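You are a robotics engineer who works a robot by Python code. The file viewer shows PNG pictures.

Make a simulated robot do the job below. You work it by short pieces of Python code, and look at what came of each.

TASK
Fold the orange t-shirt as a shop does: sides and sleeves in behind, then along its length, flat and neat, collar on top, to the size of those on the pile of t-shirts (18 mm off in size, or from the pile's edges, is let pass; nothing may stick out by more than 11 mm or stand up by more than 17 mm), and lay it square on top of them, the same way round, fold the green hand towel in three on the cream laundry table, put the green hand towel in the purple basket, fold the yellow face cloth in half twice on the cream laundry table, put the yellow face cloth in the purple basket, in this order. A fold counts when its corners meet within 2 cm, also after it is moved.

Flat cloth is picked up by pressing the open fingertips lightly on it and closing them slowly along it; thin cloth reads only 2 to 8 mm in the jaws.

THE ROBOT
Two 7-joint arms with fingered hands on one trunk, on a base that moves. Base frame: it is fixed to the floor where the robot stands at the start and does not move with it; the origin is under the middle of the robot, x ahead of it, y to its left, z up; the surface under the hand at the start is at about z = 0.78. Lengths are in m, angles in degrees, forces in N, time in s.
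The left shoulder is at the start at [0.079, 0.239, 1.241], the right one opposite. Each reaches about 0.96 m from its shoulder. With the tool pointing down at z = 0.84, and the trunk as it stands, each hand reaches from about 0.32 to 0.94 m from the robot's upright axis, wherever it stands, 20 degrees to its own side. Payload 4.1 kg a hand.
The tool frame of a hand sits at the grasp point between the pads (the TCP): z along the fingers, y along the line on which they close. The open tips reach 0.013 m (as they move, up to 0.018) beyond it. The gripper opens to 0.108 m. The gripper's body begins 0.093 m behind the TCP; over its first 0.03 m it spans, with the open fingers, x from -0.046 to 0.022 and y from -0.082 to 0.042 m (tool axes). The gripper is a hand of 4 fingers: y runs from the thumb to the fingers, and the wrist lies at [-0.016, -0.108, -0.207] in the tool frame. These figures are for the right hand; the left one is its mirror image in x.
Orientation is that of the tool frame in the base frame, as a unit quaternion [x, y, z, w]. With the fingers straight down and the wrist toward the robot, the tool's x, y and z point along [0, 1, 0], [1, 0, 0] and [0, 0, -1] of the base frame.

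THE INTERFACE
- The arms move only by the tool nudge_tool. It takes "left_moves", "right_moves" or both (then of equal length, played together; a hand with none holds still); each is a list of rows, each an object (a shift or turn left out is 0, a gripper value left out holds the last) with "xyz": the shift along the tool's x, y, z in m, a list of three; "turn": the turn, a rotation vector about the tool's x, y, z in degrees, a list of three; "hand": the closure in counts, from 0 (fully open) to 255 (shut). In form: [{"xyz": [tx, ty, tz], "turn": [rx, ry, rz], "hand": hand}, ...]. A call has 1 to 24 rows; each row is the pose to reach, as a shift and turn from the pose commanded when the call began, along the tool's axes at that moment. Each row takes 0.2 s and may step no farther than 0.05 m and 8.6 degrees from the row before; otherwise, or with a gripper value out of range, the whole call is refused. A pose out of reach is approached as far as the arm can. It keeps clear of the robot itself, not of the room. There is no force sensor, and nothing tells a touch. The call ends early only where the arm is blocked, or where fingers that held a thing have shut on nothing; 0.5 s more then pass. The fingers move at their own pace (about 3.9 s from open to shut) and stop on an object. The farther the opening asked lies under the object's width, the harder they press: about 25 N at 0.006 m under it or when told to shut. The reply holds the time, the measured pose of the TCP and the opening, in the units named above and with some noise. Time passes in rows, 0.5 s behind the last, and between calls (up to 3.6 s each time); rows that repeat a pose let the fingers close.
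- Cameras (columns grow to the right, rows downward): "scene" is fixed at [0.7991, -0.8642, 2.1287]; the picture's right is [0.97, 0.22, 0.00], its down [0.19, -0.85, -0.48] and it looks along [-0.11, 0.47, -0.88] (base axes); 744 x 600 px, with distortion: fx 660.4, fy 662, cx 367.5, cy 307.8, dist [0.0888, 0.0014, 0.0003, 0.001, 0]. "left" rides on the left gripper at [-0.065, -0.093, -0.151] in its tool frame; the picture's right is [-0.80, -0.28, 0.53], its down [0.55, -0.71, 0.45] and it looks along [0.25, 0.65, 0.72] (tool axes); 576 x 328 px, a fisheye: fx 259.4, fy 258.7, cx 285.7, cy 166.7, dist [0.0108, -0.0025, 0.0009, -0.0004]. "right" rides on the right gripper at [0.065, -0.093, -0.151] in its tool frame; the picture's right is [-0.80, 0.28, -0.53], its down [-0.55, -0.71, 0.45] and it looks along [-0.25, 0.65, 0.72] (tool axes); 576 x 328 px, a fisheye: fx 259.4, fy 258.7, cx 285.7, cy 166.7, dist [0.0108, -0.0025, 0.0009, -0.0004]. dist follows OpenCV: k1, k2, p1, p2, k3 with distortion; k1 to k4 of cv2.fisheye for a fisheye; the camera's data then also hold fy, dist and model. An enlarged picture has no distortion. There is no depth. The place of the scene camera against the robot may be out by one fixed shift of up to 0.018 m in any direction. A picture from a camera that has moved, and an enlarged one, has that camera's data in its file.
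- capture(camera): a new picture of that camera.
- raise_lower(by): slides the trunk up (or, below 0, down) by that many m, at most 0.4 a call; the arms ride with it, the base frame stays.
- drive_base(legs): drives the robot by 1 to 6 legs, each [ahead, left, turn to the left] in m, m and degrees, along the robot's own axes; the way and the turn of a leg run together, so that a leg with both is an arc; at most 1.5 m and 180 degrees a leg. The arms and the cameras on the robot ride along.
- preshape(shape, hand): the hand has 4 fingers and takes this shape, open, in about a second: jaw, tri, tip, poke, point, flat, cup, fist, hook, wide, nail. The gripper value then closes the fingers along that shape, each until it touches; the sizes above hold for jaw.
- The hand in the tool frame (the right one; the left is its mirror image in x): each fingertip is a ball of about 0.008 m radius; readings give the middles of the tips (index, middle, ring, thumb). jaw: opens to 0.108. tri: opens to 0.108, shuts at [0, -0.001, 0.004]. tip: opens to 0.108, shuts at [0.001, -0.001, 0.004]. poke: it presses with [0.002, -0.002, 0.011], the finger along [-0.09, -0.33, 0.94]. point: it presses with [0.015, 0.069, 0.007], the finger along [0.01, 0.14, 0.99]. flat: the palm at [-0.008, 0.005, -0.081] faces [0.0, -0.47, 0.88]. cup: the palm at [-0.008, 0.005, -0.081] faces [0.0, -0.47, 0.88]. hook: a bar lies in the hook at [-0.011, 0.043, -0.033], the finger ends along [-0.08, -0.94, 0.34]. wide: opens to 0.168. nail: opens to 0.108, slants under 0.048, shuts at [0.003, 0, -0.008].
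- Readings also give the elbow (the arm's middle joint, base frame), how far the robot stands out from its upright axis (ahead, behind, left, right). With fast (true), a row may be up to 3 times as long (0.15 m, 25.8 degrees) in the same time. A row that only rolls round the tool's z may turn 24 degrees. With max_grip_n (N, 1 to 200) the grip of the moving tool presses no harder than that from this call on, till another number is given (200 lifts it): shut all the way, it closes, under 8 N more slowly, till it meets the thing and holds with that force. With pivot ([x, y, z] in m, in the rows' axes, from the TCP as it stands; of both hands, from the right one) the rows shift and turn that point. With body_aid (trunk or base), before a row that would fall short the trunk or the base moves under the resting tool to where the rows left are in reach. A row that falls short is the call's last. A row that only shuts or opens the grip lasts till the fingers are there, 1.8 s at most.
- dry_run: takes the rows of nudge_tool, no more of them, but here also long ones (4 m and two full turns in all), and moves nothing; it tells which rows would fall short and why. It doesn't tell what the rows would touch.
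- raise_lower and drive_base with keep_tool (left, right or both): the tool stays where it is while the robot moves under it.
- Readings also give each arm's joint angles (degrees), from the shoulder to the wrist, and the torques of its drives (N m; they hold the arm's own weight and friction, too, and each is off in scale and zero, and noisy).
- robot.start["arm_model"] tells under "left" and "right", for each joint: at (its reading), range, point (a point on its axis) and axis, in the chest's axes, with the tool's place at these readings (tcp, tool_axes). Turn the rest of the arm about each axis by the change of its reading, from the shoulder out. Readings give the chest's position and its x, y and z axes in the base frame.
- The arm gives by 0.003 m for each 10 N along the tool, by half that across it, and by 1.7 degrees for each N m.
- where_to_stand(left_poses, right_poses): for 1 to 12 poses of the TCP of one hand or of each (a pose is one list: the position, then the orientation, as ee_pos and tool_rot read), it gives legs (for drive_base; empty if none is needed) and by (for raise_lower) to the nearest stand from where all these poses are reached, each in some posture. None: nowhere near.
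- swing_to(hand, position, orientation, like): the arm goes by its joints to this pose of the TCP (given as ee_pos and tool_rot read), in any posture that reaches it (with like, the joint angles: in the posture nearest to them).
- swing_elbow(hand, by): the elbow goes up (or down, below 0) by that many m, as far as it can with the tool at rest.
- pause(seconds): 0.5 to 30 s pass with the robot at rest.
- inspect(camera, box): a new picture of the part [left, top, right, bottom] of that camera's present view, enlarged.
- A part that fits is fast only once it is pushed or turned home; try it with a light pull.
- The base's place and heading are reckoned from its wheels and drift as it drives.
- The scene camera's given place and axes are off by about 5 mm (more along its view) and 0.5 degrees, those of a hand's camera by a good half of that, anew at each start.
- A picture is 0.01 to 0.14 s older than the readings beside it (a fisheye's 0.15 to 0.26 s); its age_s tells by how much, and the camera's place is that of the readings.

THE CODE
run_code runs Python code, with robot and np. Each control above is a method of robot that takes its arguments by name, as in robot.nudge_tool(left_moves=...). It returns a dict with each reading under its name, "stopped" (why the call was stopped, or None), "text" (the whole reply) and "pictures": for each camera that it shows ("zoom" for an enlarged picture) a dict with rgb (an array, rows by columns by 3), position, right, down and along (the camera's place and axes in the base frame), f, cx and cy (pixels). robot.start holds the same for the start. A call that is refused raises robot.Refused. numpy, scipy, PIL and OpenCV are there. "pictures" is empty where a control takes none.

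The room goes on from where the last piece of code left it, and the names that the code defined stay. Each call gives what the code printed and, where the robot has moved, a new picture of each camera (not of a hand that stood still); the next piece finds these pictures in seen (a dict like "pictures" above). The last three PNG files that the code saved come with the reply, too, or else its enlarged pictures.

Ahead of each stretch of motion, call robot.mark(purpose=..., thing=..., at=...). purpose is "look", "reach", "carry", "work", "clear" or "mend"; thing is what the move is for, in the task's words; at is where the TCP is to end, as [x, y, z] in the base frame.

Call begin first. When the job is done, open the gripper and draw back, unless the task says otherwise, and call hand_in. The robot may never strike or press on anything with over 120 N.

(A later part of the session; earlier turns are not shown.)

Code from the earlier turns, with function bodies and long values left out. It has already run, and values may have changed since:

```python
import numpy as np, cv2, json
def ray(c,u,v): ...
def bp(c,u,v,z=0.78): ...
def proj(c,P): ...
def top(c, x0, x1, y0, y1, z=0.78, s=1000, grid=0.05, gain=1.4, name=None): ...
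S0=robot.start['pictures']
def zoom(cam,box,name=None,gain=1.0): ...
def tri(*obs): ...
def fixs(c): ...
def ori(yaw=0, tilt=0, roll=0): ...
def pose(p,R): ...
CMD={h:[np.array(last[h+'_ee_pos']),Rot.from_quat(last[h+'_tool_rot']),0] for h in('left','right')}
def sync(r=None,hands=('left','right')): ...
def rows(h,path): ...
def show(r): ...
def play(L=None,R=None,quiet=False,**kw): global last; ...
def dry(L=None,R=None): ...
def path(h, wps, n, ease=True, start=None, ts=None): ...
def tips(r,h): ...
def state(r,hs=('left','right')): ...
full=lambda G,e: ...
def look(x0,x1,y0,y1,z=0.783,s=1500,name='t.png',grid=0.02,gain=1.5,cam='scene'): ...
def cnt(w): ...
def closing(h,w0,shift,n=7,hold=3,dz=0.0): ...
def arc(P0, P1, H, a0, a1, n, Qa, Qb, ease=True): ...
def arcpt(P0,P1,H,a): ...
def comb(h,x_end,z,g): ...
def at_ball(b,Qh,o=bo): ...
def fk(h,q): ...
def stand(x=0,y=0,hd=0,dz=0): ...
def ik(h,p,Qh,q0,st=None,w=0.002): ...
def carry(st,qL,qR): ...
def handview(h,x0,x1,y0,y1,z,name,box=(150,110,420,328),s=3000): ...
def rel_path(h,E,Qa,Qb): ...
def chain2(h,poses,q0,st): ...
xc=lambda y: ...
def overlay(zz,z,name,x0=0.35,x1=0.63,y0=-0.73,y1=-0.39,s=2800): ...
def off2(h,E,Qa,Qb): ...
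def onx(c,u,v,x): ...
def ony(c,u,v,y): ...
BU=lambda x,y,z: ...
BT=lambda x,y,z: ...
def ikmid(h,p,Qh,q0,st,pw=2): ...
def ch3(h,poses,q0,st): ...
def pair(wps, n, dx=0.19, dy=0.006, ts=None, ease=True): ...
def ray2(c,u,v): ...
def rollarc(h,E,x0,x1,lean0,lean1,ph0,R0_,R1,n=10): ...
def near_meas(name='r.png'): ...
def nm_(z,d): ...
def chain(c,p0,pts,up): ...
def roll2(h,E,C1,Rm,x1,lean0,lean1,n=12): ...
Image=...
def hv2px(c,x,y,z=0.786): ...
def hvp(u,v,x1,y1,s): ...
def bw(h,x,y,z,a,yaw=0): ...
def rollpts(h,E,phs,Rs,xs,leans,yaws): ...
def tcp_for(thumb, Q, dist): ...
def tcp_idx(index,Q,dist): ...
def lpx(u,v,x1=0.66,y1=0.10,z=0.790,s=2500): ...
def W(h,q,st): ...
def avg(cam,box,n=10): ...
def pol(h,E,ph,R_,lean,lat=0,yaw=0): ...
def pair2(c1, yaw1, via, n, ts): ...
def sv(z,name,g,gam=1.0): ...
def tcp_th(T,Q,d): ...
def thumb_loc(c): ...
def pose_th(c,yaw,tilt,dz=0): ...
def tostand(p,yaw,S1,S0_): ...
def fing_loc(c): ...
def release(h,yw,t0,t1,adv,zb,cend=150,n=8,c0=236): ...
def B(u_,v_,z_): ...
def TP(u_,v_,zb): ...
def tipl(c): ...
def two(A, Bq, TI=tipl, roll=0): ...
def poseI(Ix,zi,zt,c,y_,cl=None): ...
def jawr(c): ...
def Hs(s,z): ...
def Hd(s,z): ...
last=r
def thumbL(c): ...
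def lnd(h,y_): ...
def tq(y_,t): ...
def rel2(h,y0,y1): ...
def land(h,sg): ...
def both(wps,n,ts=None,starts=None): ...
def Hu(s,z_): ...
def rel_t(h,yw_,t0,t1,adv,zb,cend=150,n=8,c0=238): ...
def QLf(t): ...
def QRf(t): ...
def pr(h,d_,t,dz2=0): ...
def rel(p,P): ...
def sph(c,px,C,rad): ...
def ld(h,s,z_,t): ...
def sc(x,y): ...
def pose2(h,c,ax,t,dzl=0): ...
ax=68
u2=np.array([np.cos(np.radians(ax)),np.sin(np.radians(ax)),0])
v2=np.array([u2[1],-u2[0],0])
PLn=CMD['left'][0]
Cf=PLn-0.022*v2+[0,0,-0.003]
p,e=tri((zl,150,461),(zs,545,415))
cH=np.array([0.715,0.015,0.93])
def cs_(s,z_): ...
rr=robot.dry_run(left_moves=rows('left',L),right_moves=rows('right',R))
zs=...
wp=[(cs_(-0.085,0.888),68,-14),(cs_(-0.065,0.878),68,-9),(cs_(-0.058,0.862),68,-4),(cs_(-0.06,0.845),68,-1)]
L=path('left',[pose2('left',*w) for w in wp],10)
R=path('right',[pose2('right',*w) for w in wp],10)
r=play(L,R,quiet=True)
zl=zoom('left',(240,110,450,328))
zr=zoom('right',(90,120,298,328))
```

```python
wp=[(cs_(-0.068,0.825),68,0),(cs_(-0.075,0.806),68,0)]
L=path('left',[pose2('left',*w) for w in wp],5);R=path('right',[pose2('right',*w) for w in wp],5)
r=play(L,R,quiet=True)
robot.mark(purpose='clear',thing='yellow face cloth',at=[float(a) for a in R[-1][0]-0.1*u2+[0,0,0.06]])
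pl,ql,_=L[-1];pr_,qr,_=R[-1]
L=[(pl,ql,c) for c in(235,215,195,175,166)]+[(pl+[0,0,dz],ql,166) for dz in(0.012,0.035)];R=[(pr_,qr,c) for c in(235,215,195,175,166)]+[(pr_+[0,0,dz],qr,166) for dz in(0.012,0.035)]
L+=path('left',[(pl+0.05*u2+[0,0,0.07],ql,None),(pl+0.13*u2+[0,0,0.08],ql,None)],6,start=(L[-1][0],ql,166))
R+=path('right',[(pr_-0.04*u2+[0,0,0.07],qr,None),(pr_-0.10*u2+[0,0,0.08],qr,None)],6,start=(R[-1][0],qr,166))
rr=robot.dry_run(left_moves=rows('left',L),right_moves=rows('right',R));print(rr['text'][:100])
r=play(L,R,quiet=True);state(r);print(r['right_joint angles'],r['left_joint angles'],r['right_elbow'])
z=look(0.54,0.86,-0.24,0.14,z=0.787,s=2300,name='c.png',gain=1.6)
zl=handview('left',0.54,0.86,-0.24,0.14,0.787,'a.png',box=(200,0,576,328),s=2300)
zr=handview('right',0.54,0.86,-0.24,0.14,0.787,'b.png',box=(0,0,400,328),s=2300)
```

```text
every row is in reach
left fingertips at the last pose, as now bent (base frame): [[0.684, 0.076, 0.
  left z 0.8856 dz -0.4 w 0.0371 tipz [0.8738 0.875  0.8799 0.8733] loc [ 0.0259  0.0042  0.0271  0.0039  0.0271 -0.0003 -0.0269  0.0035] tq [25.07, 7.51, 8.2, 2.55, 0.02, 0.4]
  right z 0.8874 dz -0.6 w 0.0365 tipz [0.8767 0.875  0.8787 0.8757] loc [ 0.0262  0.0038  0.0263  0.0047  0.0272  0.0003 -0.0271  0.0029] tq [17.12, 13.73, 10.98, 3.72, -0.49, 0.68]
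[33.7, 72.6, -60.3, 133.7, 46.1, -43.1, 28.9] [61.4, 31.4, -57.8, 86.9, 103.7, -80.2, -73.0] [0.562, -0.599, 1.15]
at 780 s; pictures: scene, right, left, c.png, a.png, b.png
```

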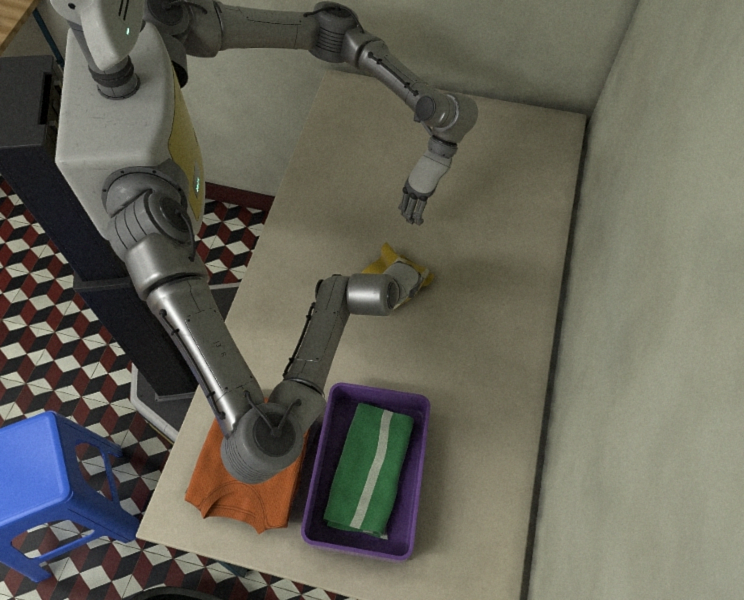

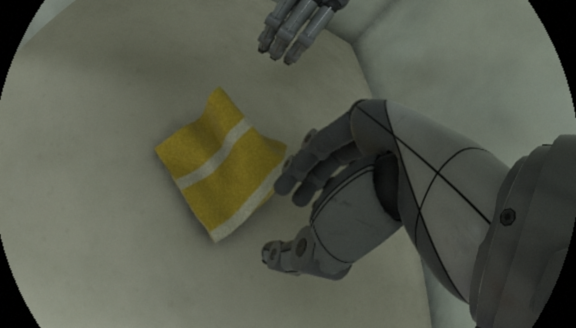

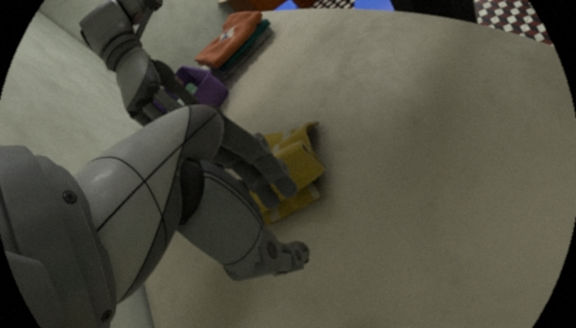

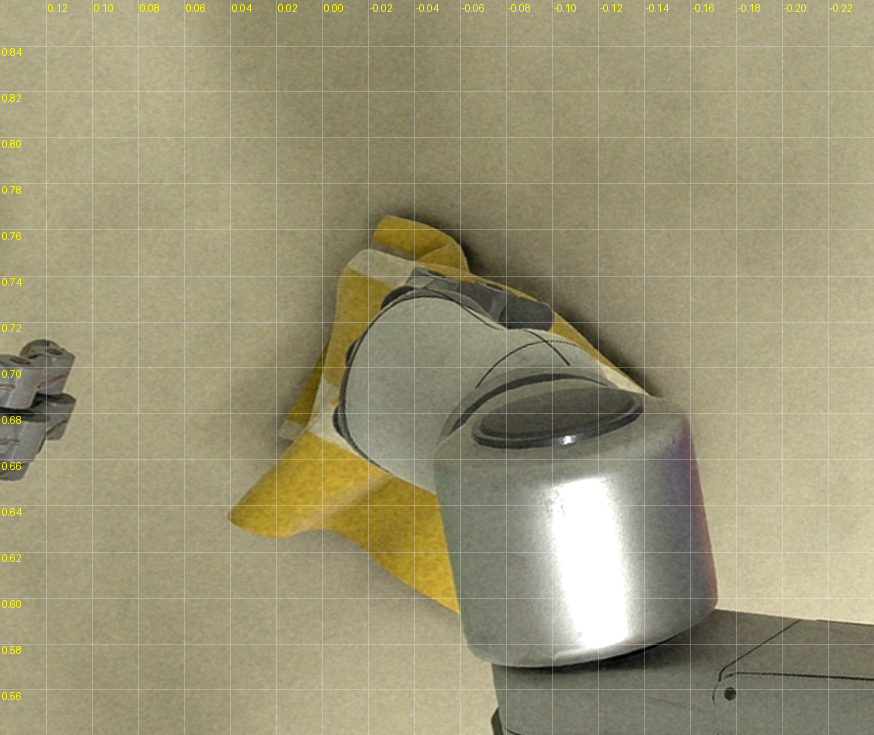

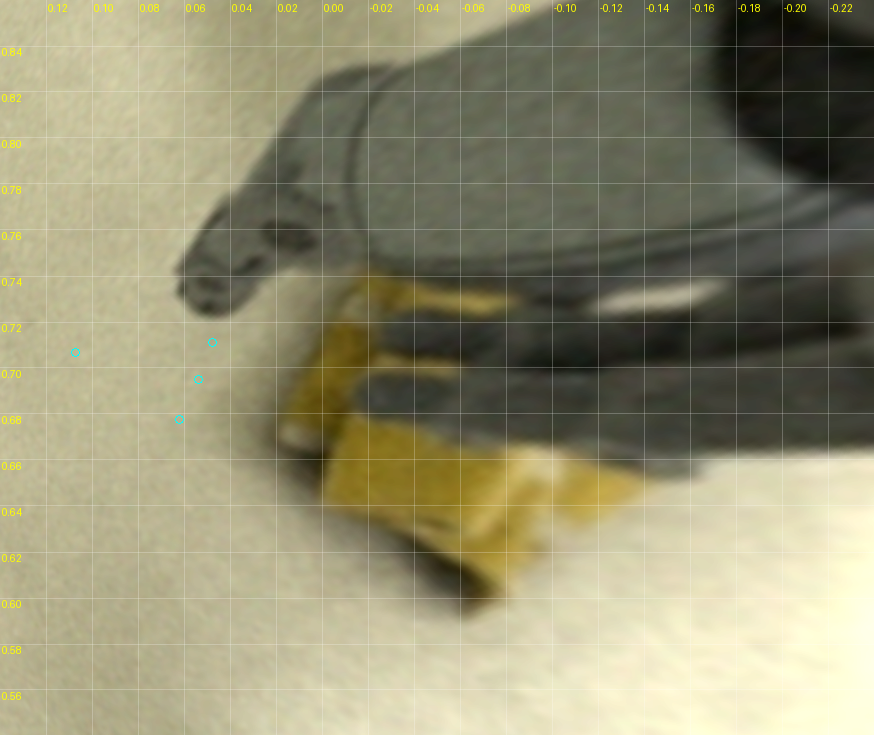

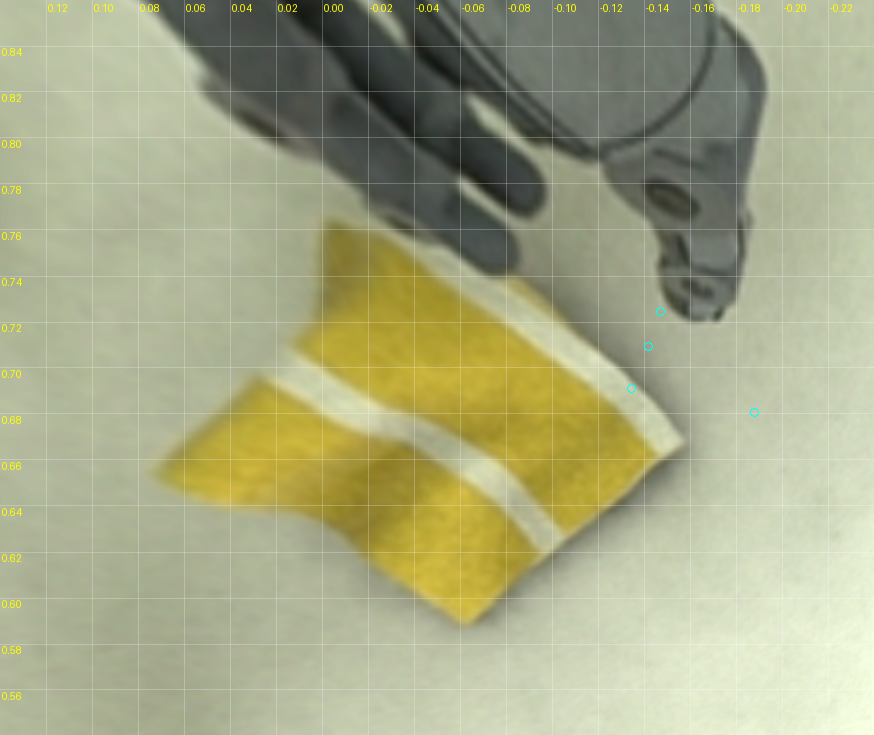

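```python
zl=avg('left',(240,110,350,225),6);sv(zl,'a.png',2.6,0.8)
zr=avg('right',(145,80,305,250),4);sv(zr,'b.png',2.2,0.8)
zs=fixs(avg('scene',(355,232,445,305),5));sv(zs,'c.png',1.9)
```

```text
at 780 s; pictures: a.png, b.png, c.png
```

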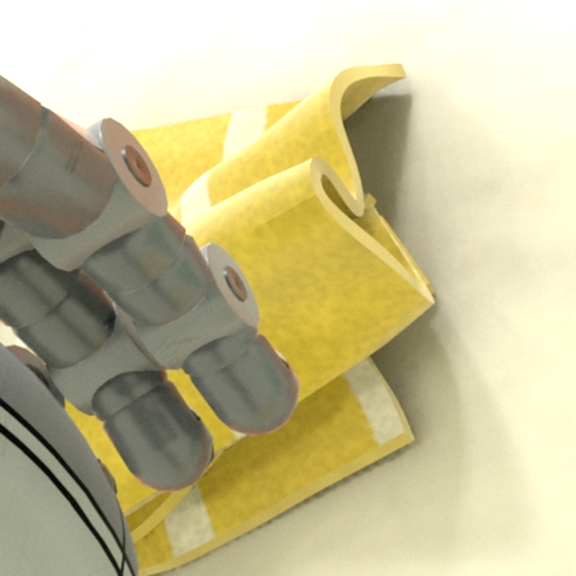

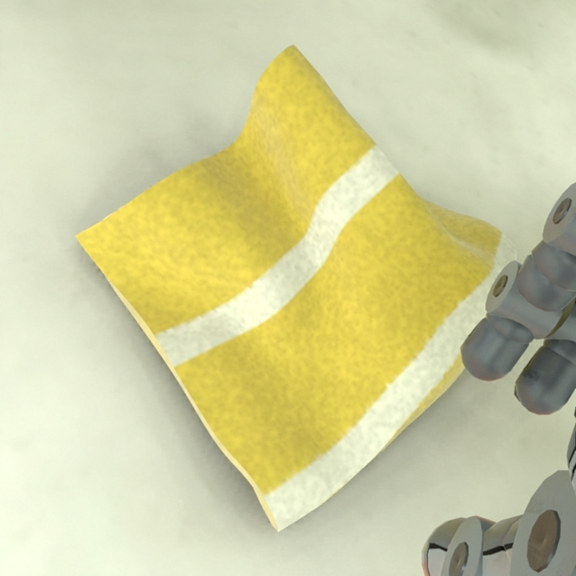

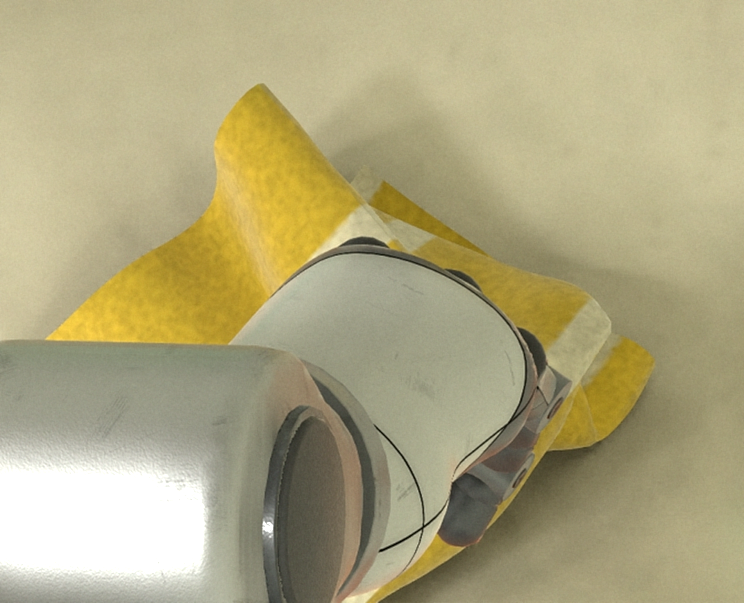

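```python
print('corner',tri((zl,404,70),(zr,76,236)))
for a,b in(((345,80),(165,175)),((345,80),(185,163)),((360,207),(240,145)),((360,207),(250,110)),((315,163),(292,46))):print(a,b,tri((zl,*a),(zr,*b)))
print('stripe end',tri((zl,268,106),(zr,157,335)),tri((zl,232,113),(zr,172,366)))
print('tube end',bp(zr,277,530,0.787))
print('inner1',bp(zl,413,438,0.783),tri((zl,413,438),(zs,366,165)))
zr2=avg('right',(148,125,215,215),6);sv(zr2,'b.png',2.0,0.9)
zl2=avg('left',(290,112,330,162),8);sv(zl2,'a.png',3.0,0.7)
```

```text
corner (array([ 0.5894, -0.0616,  0.784 ]), array([0.0008, 0.0008]))
(345, 80) (165, 175) (array([ 0.6094, -0.0469,  0.8125]), array([0.0012, 0.0012]))
(345, 80) (185, 163) (array([ 0.6125, -0.0422,  0.8167]), array([0.0032, 0.0032]))
(360, 207) (240, 145) (array([ 0.634 , -0.0184,  0.8074]), array([0.0002, 0.0002]))
(360, 207) (250, 110) (array([ 0.6347, -0.0086,  0.8172]), array([0.0005, 0.0005]))
(315, 163) (292, 46) (array([0.6385, 0.0006, 0.8465]), array([0.0021, 0.0021]))
stripe end (array([ 0.6202, -0.0957,  0.7875]), array([0.0002, 0.0002])) (array([ 0.6273, -0.1066,  0.788 ]), array([0.0004, 0.0004]))
tube end [ 0.6678 -0.1579  0.787 ]
inner1 [0.6707 0.0202 0.783 ] (array([0.671 , 0.0213, 0.7844]), array([0.0004, 0.0004]))
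at 780 s; pictures: b.png, a.png
```

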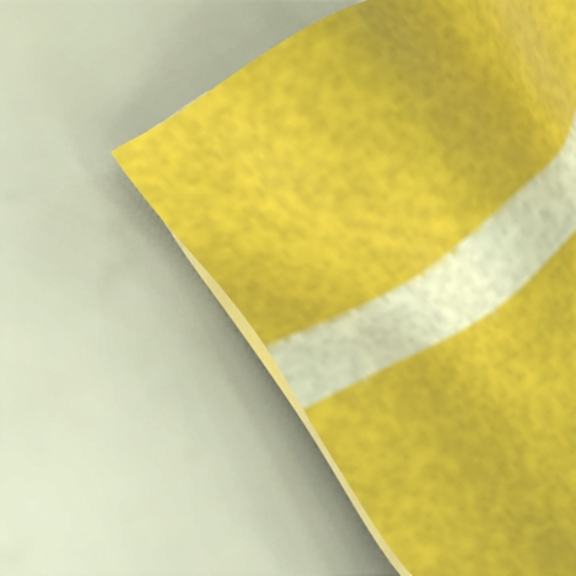

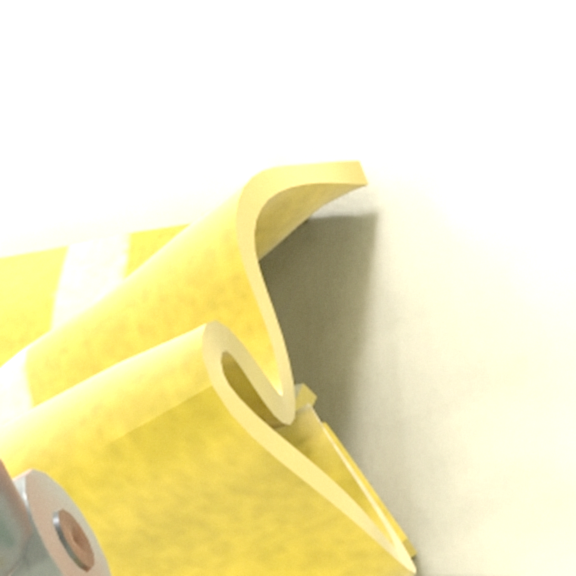

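```python
pA,e=tri((zl,315,163),(zr,292,46),(zs,262,84));print(pA,e)
pB,e=tri((zr,376,146),(zs,358,205));print(pB,e)
pC,e=tri((zr,500,232),(zs,590,298));print(pC,e)
print(np.degrees(np.arctan2(*(pB-pA)[[1,0]])))
print('foot',bp(zl,432,300,0.79),bp(zl,432,300,0.80),bp(zl,432,300,0.81))
```

```text
[0.64   0.001  0.8462] [0.0035 0.0007 0.0029]
[ 0.6769 -0.0294  0.8407] [0.0003 0.0003]
[ 0.7453 -0.0299  0.8163] [0. 0.]
-39.39619909016942
foot [0.6412 0.0041 0.79  ] [0.6422 0.0123 0.8   ] [0.6432 0.0204 0.81  ]
at 780 s; pictures: none, as the robot has not moved
```

```python
Qg=ori(51,1.7);pg=np.array([0.653,-0.007,0.835])
L=path('left',[(np.array([0.68,0.15,0.895]),ori(-85,2),None),(np.array([0.625,0.165,0.89]),ori(-42,2),185)],12,ts=[0.45,1])
R=path('right',[(np.array([0.668,-0.075,0.895]),ori(58,2),None),(pg+[0,0,0.042],Qg,186)],12,ts=[0.55,1])
robot.mark(purpose='mend',thing='yellow face cloth',at=[float(a) for a in pg])
r=play(L,R,quiet=True)
r=play(R=[(pg+[0,0,dz],Qg,None) for dz in(0.028,0.012,0.003,0)],quiet=True);state(r,('right',));print(r['right_joint angles'],r['left_joint angles'])
zr=zoom('right',(190,130,350,290));sv(zr,'b.png',2.0,0.9)
cl=robot.capture(camera='left')['pictures']['left'];uv=proj(cl,[pg-[0,0,0.02]])[0]
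zl=zoom('left',(uv[0]-50,uv[1]-50,uv[0]+50,uv[1]+50));sv(zl,'a.png',2.2,0.8)
```

```text
right z 0.834 dz -1.0 w 0.0314 tipz [0.8224 0.8233 0.8262 0.8219] loc [ 0.0216  0.0041  0.0227  0.0033  0.0233  0.0004 -0.0228  0.0035] tq [19.09, 6.07, 10.24, 5.68, -0.76, 0.46]
[35.3, 40.3, -67.8, 124.7, 15.6, -70.9, 55.9] [39.9, 54.4, -55.4, 124.3, 56.4, -54.3, 10.6]
at 784 s; pictures: scene, right, left, b.png, a.png
```

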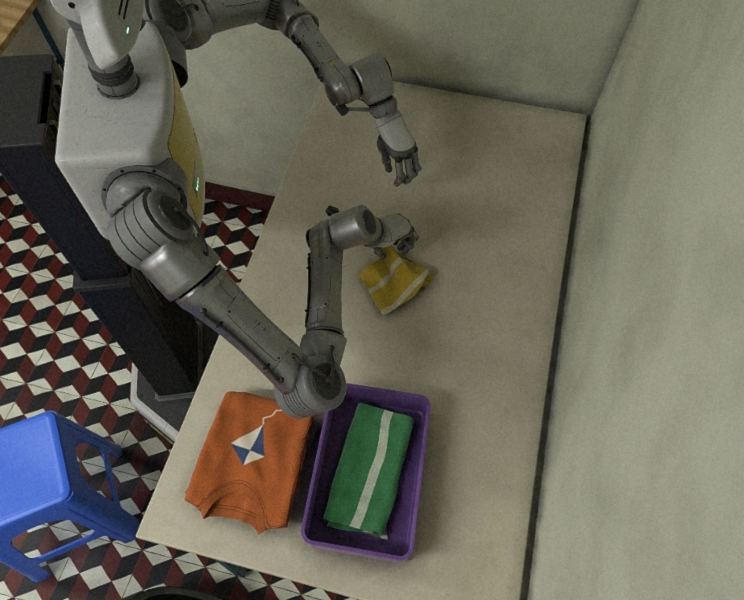

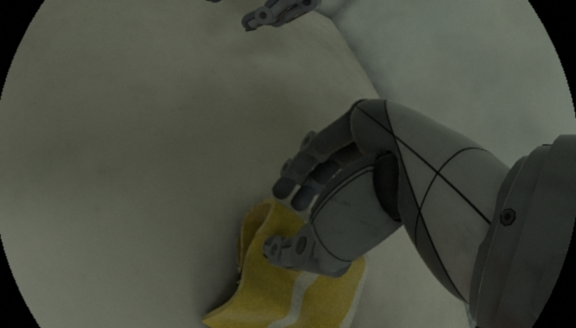

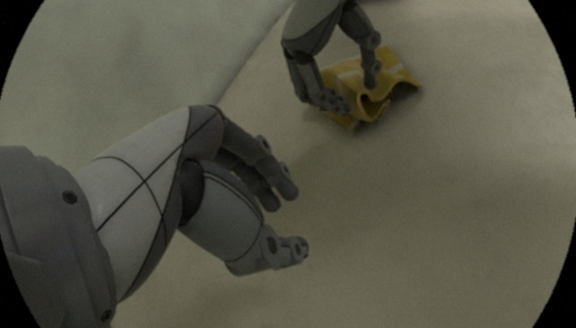

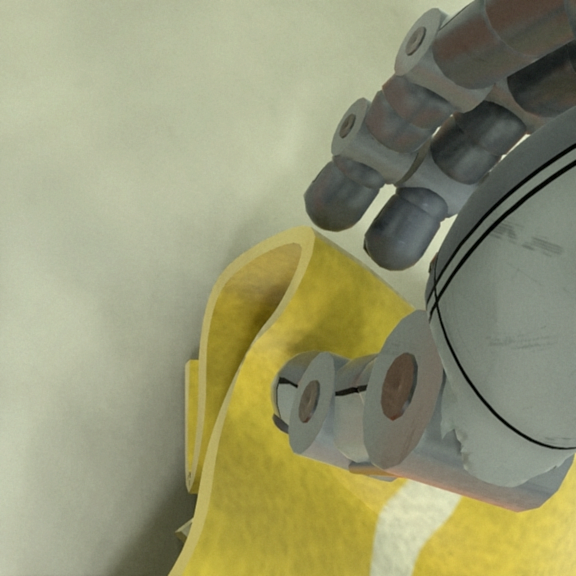

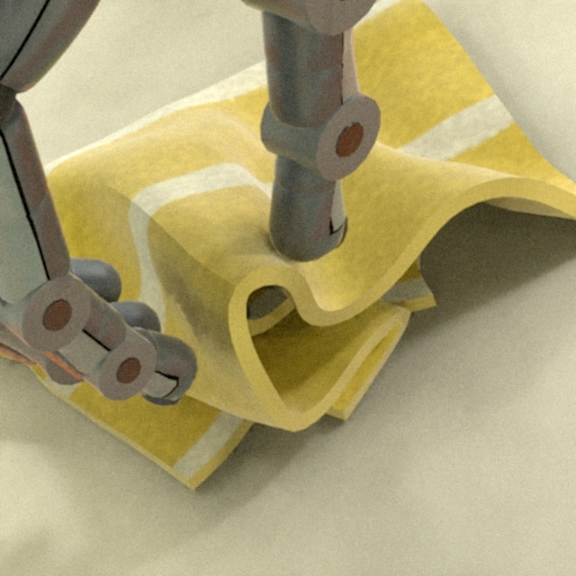

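```python
print(tri((zl,262,272),(zr,303,233)));print(tri((zl,325,318),(zr,240,365)));print(tri((zl,297,425),(zr,210,295)));print(tips(last,'right'))
```

```text
(array([0.6383, 0.0045, 0.8447]), array([0.0013, 0.0013]))
(array([ 0.6391, -0.0131,  0.8078]), array([0.0003, 0.0003]))
(array([0.6438, 0.0081, 0.793 ]), array([0.0002, 0.0002]))
[[ 0.6589  0.017   0.8304]
 [ 0.6753  0.0052  0.8313]
 [ 0.6884 -0.0048  0.8342]
 [ 0.6386 -0.0237  0.8299]]
at 784 s; pictures: none, as the robot has not moved
```

```python
pg2=pg+[0,0,-0.003]
r=play(R=[(pg2,Qg,c) for c in(200,214,228,242,255,255,255)],quiet=True,max_grip_n=14);state(r,('right',))
vv=np.array([np.cos(np.radians(-35)),np.sin(np.radians(-35)),0])
def pv(s,z_):
    p=pg+s*vv;p[2]=z_;return p
R=path('right',[(pv(0.03,0.875),Qg,None),(pv(0.09,0.90),Qg,None),(pv(0.16,0.885),Qg,None),(pv(0.22,0.84),Qg,None)],14)
robot.mark(purpose='mend',thing='yellow face cloth',at=[float(a) for a in R[-1][0]])
r=play(R=R,quiet=True);state(r,('right',))
z=look(0.56,0.90,-0.26,0.10,z=0.785,s=2300,name='c.png',gain=1.6)
zl=zoom('left',(290,10,450,150));sv(zl,'a.png',2.0,0.8)
```

```text
right z 0.8316 dz -0.4 w 0.0077 tipz [0.8198 0.8202 0.8244 0.8211] loc [ 0.0102  0.0041  0.0097  0.0037  0.0059 -0.0006 -0.008   0.0023] tq [18.79, 5.64, 9.91, 5.58, -0.79, 0.37]
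  right z 0.8396 dz -0.4 w 0.0074 tipz [0.8278 0.8282 0.8324 0.8291] loc [ 0.0102  0.0041  0.0097  0.0037  0.0059 -0.0006 -0.008   0.0023] tq [22.92, 11.86, 12.45, 3.24, -0.65, 0.56]
at 792 s; pictures: scene, right, c.png, a.png
```

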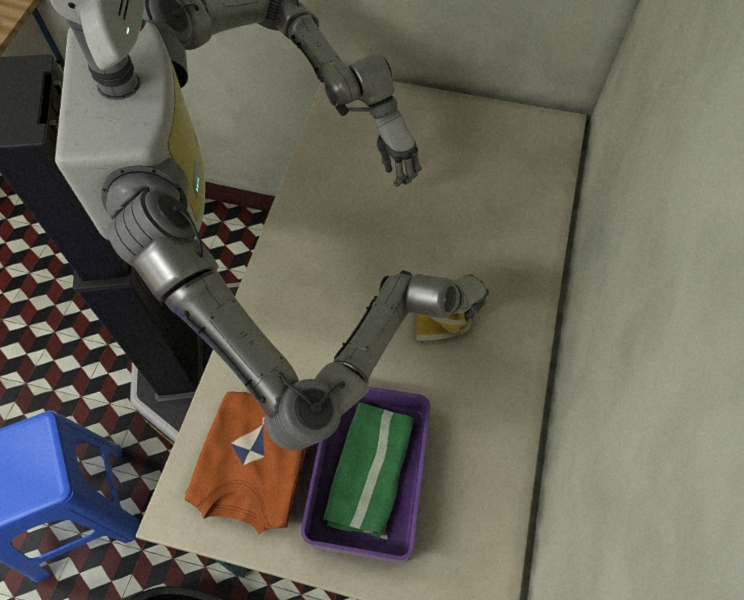

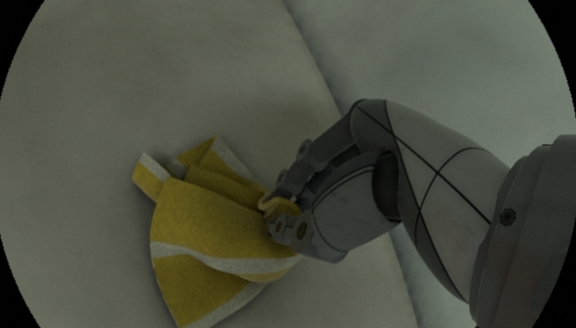

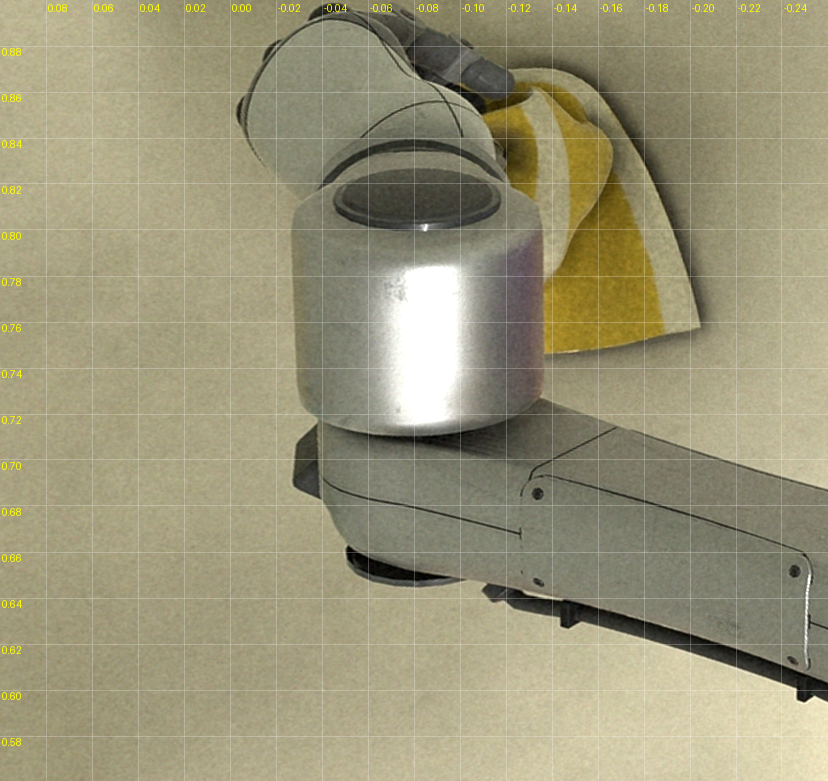

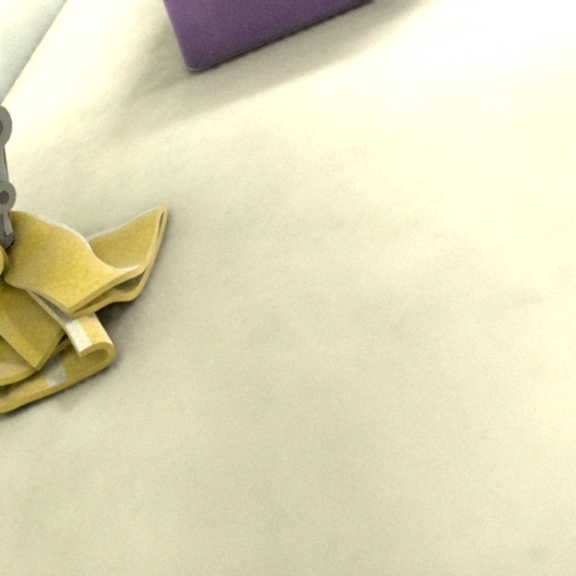

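```python
H=np.array([0.76,-0.04,1.07])
R=path('right',[(np.array([0.815,-0.115,0.96]),Qg,None),(H,ori(51,0),None)],11)
robot.mark(purpose='mend',thing='yellow face cloth',at=[float(a) for a in H])
r=play(R=R,quiet=True);state(r,('right',));print(r['right_joint angles'])
cl=robot.capture(camera='left')['pictures']['left'];uv=proj(cl,[H-[0,0,0.13]])[0];print(uv)
zl=zoom('left',(250,0,450,150));sv(zl,'a.png',2.0,0.8)
zr=zoom('right',(140,130,338,328));sv(zr,'b.png',2.0,0.9)
uv=proj(fixs(S0['scene']),[H-[0,0,0.13]])[0]
zs=fixs(zoom('scene',(uv[0]-70,uv[1]-65,uv[0]+70,uv[1]+65)));sv(zs,'c.png',1.7)
```

```text
right z 1.069 dz -1.0 w 0.0074 tipz [1.0569 1.0573 1.0617 1.0587] loc [ 0.0102  0.0041  0.0097  0.0037  0.0059 -0.0006 -0.008   0.0023] tq [24.81, 9.23, 13.19, 0.41, -0.73, 0.65]
[62.4, 57.5, -54.1, 127.6, 57.7, -74.5, 50.6]
[256.199   22.4126]
at 795 s; pictures: scene, right, a.png, b.png, c.png
```

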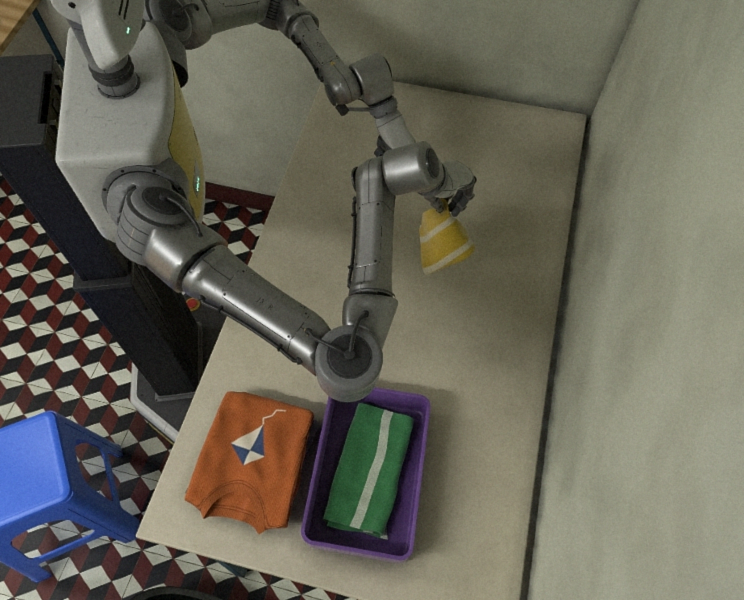

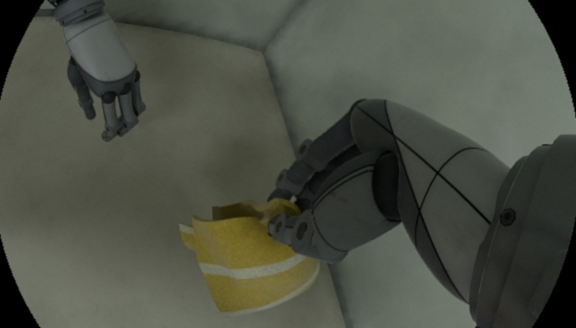

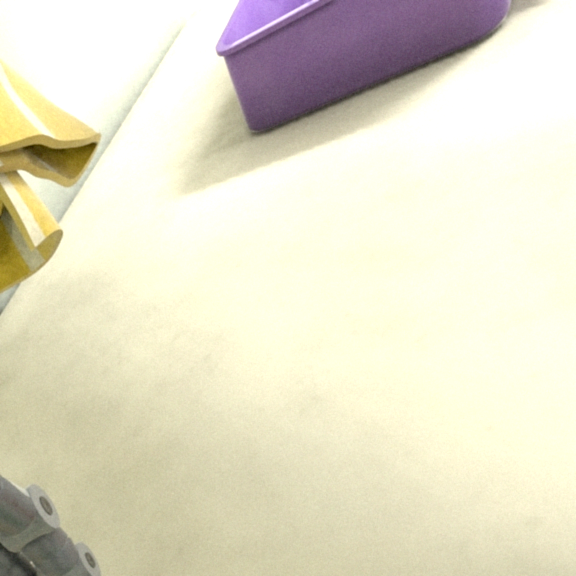

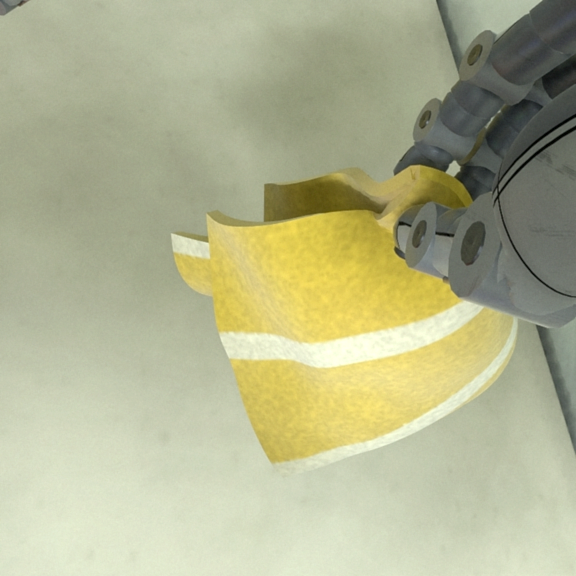

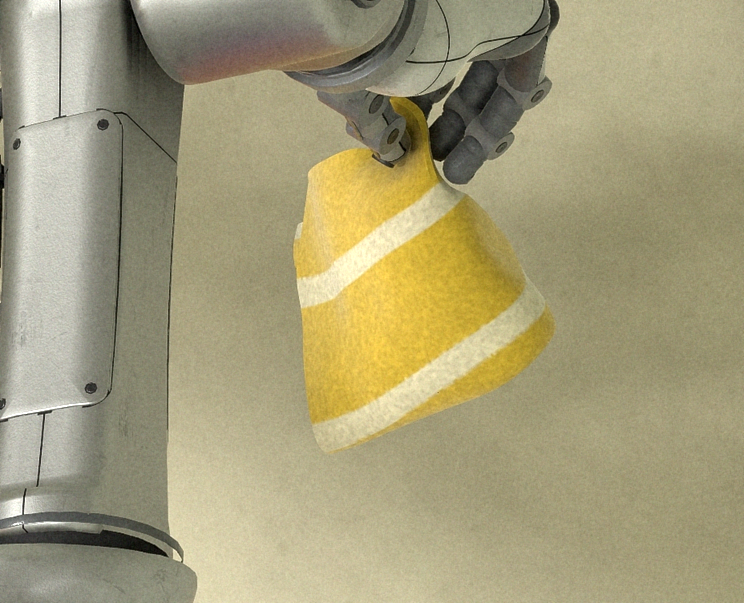

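```python
zl=avg('left',(190,0,310,110),5);sv(zl,'a.png',1.9,0.8)
c=robot.capture(camera='left');Image.fromarray(np.clip(c['pictures']['left']['rgb']*1.7,0,255).astype(np.uint8)).save('b.png')
```

```text
at 797 s; pictures: a.png, b.png
```

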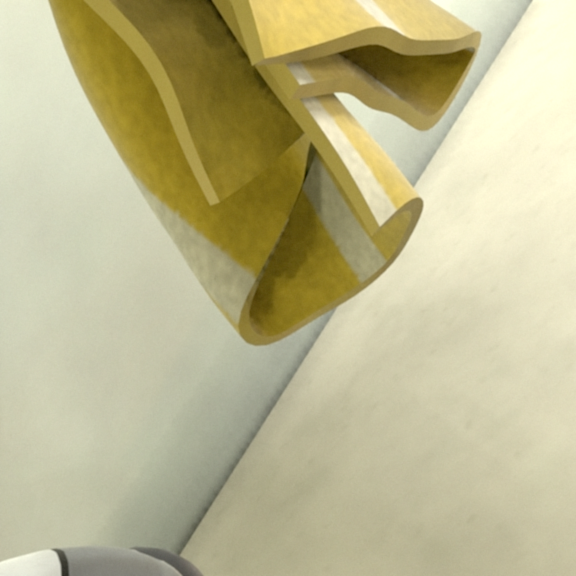

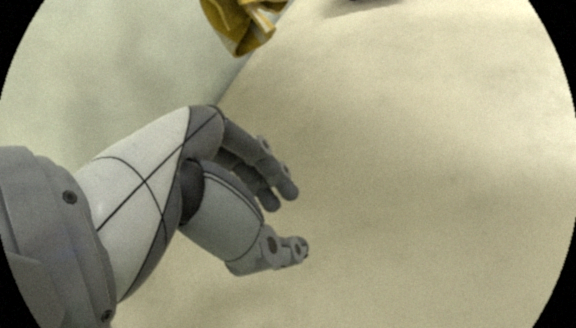

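```python
zr=avg('right',(170,180,290,300),3);sv(zr,'b.png',2.6,0.8)
print(zl['position'],zr['position'])
for p in((215,203),(165,85),(310,140),(255,62)):
    o,d=ray(zl,*p);P=np.array([o+d*s for s in(0.24,0.27,0.30,0.33)]);print(p,np.round(P,3).tolist(),np.round(proj(zr,P)).tolist())
```

```text
[0.507  0.1853 1.0372] [ 0.6507 -0.0705  1.2193]
(215, 203) [[0.695, 0.048, 0.98], [0.719, 0.031, 0.973], [0.742, 0.013, 0.966], [0.766, -0.004, 0.959]] [[7.0, -50.0], [117.0, 24.0], [216.0, 90.0], [305.0, 150.0]]
(165, 85) [[0.695, 0.04, 0.999], [0.718, 0.022, 0.995], [0.741, 0.004, 0.99], [0.765, -0.014, 0.985]] [[21.0, -59.0], [140.0, 20.0], [249.0, 92.0], [348.0, 158.0]]
(310, 140) [[0.681, 0.031, 0.977], [0.703, 0.012, 0.97], [0.724, -0.007, 0.962], [0.746, -0.027, 0.954]] [[-61.0, 25.0], [51.0, 109.0], [152.0, 184.0], [244.0, 253.0]]
(255, 62) [[0.684, 0.029, 0.992], [0.706, 0.01, 0.986], [0.728, -0.01, 0.981], [0.75, -0.03, 0.975]] [[-38.0, 6.0], [81.0, 92.0], [189.0, 170.0], [288.0, 242.0]]
at 797 s; pictures: b.png
```

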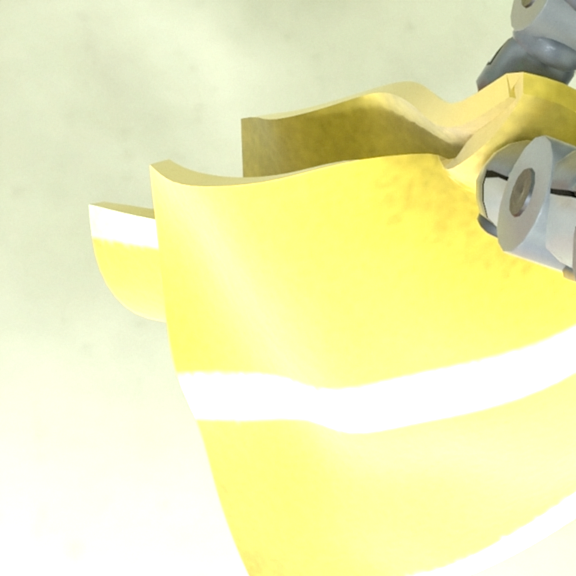

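```python
o1,e=tri((zl,215,203),(zr,243,119));print('outer1',o1,e)
o2,e=tri((zl,257,62),(zr,153,165));print('outer2',o2,e)
i1,e=tri((zl,378,228),(zr,90,205));print('inner1',i1,e)
# epipolar matches along outer1's free edge
ptsR=[(290,116),(330,105),(370,90),(410,83),(445,103)]
ptsL=np.array([(215,203),(195,160),(178,120),(163,85),(145,55),(125,30),(100,5)],float)
dl=np.vstack([np.linspace(ptsL[i],ptsL[i+1],10) for i in range(len(ptsL)-1)])
for q in ptsR:
    b=min((tri((zl,*a),(zr,*q)) for a in dl),key=lambda x:x[1].sum());print(q,b)
dl=np.linspace((215,203),(310,140),30)
for q in((244,150),(245,175)):
    b=min((tri((zl,*a),(zr,*q)) for a in dl),key=lambda x:x[1].sum());print('end edge',q,b)
```

```text
outer1 [0.75   0.0067 0.9632] [0.0011 0.0011]
outer2 [ 0.721  -0.0065  0.9813] [0.0016 0.0016]
inner1 [ 0.7163 -0.0036  0.9385] [0.0012 0.0012]
(290, 116) (array([ 0.7507, -0.0025,  0.989 ]), array([0., 0.]))
(330, 105) (array([ 0.7543, -0.0055,  1.0041]), array([0.0001, 0.0001]))
(370, 90) (array([ 0.7607, -0.0066,  1.008 ]), array([0.0029, 0.0029]))
(410, 83) (array([ 0.768 , -0.0089,  1.009 ]), array([0.006, 0.006]))
(445, 103) (array([ 0.7762, -0.0148,  1.0082]), array([0.0064, 0.0064]))
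end edge (244, 150) (array([ 0.7485, -0.002 ,  0.9613]), array([0.0001, 0.0001]))
end edge (245, 175) (array([ 0.7482, -0.0081,  0.9596]), array([0.0001, 0.0001]))
at 797 s; pictures: none, as the robot has not moved
```

```python
Qb=ori(0,0,-60);zb=Qb.apply([0,0,1]);print(zb)
bite=np.array([0.7525,-0.009,0.976]);pb=bite-0.0035*zb
L=path('left',[(np.array([0.70,0.13,0.975]),ori(-18,1,-35),None),(pb-0.042*zb,Qb,204)],12,ts=[0.55,1])
rr=robot.dry_run(left_moves=rows('left',L+[(pb,Qb,None)]));print(rr['text'])
if 'every row' in rr['text']:
    robot.mark(purpose='mend',thing='yellow face cloth',at=[float(a) for a in pb])
    r=play(L=L,quiet=True);state(r,('left',));print(r['left_joint angles'],r['left_elbow']);print(tips(r,'left'))
    zl=avg('left',(240,130,400,290),3);sv(zl,'a.png',2.0,0.8)
    zr=avg('right',(130,130,290,290),3);sv(zr,'b.png',1.8,0.8)
```

```text
[ 0.    -0.866 -0.5  ]
every row is in reach
left fingertips at the last pose, as now bent (base frame): [[0.774, -0.012, 0.984], [0.774, -0.003, 0.967], [0.775, 0.009, 0.954], [0.729, -0.006, 0.975]]
  left z 0.999 dz 0.2 w 0.0218 tipz [0.9966 0.9806 0.9676 0.9879] loc [ 0.0183  0.0049  0.0175  0.0036  0.0189  0.0002 -0.0184  0.0033] tq [20.87, 7.0, 7.72, 5.02, -0.74, 1.25]
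[40.2, 33.6, -42.1, 108.6, 65.0, -42.5, 60.4] [0.338, 0.364, 1.013]
[[0.7707 0.0235 1.0046]
 [0.7699 0.0342 0.9886]
 [0.7713 0.0456 0.9756]
 [0.734  0.0302 0.9959]]
at 800 s; pictures: scene, left, a.png, b.png
```

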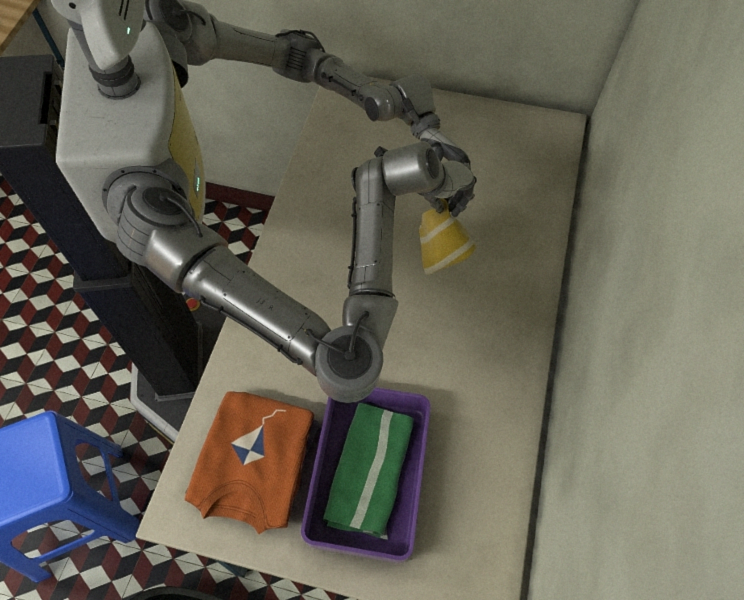

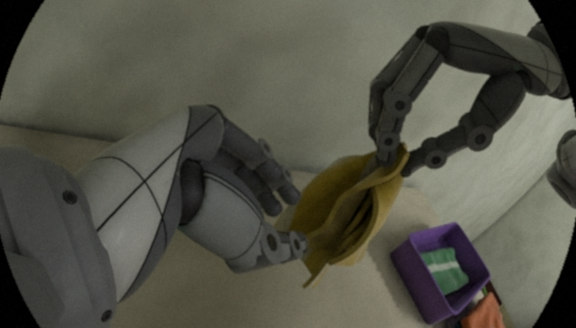

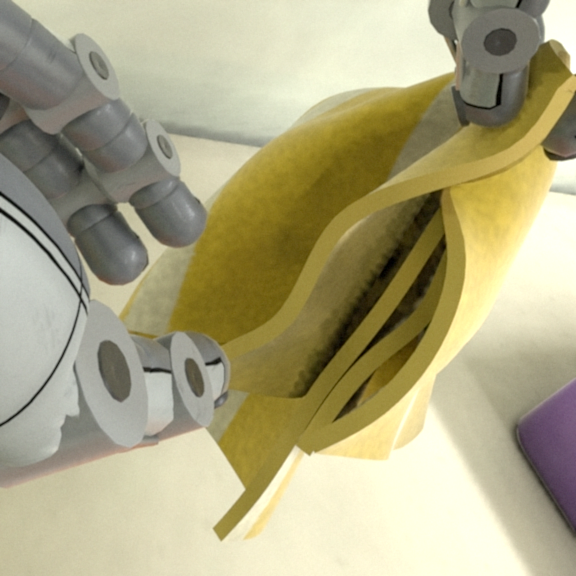

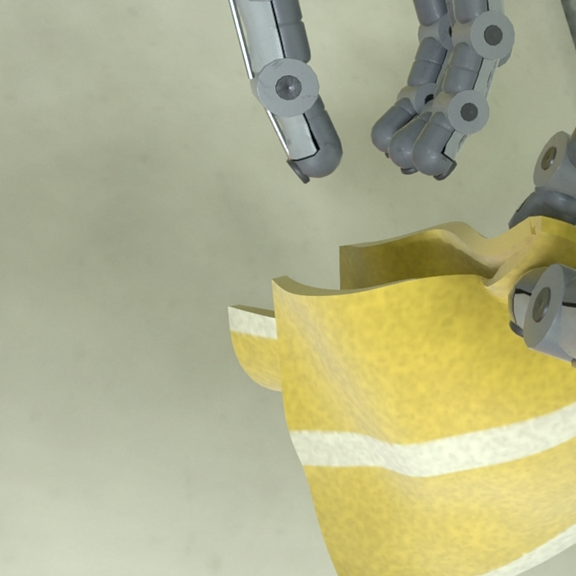

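```python
pb2=pb+[0.002,0,0]
L=[(pb2-s*zb,Qb,None) for s in(0.032,0.018,0.007,0.001,0)]
r=play(L=L,quiet=True)
zl=zoom('left',(240,130,400,290));sv(zl,'a.png',2.0,0.8)
r=play(L=[(pb2,Qb,c) for c in(218,232,246,255,255,255)],quiet=True,max_grip_n=14);state(r,('left',))
zl=zoom('left',(240,130,400,290));sv(zl,'c.png',2.0,0.8)
zr=zoom('right',(130,130,290,290));sv(zr,'b.png',1.8,0.8)
```

```text
left z 0.9779 dz 0.1 w 0.0054 tipz [0.9754 0.9609 0.9468 0.9704] loc [ 0.0075  0.0042  0.0081  0.003   0.0051 -0.0008 -0.0073  0.0012] tq [21.06, 4.89, 7.41, 5.36, -0.72, 1.25]
at 805 s; pictures: scene, left, a.png, c.png, b.png
```

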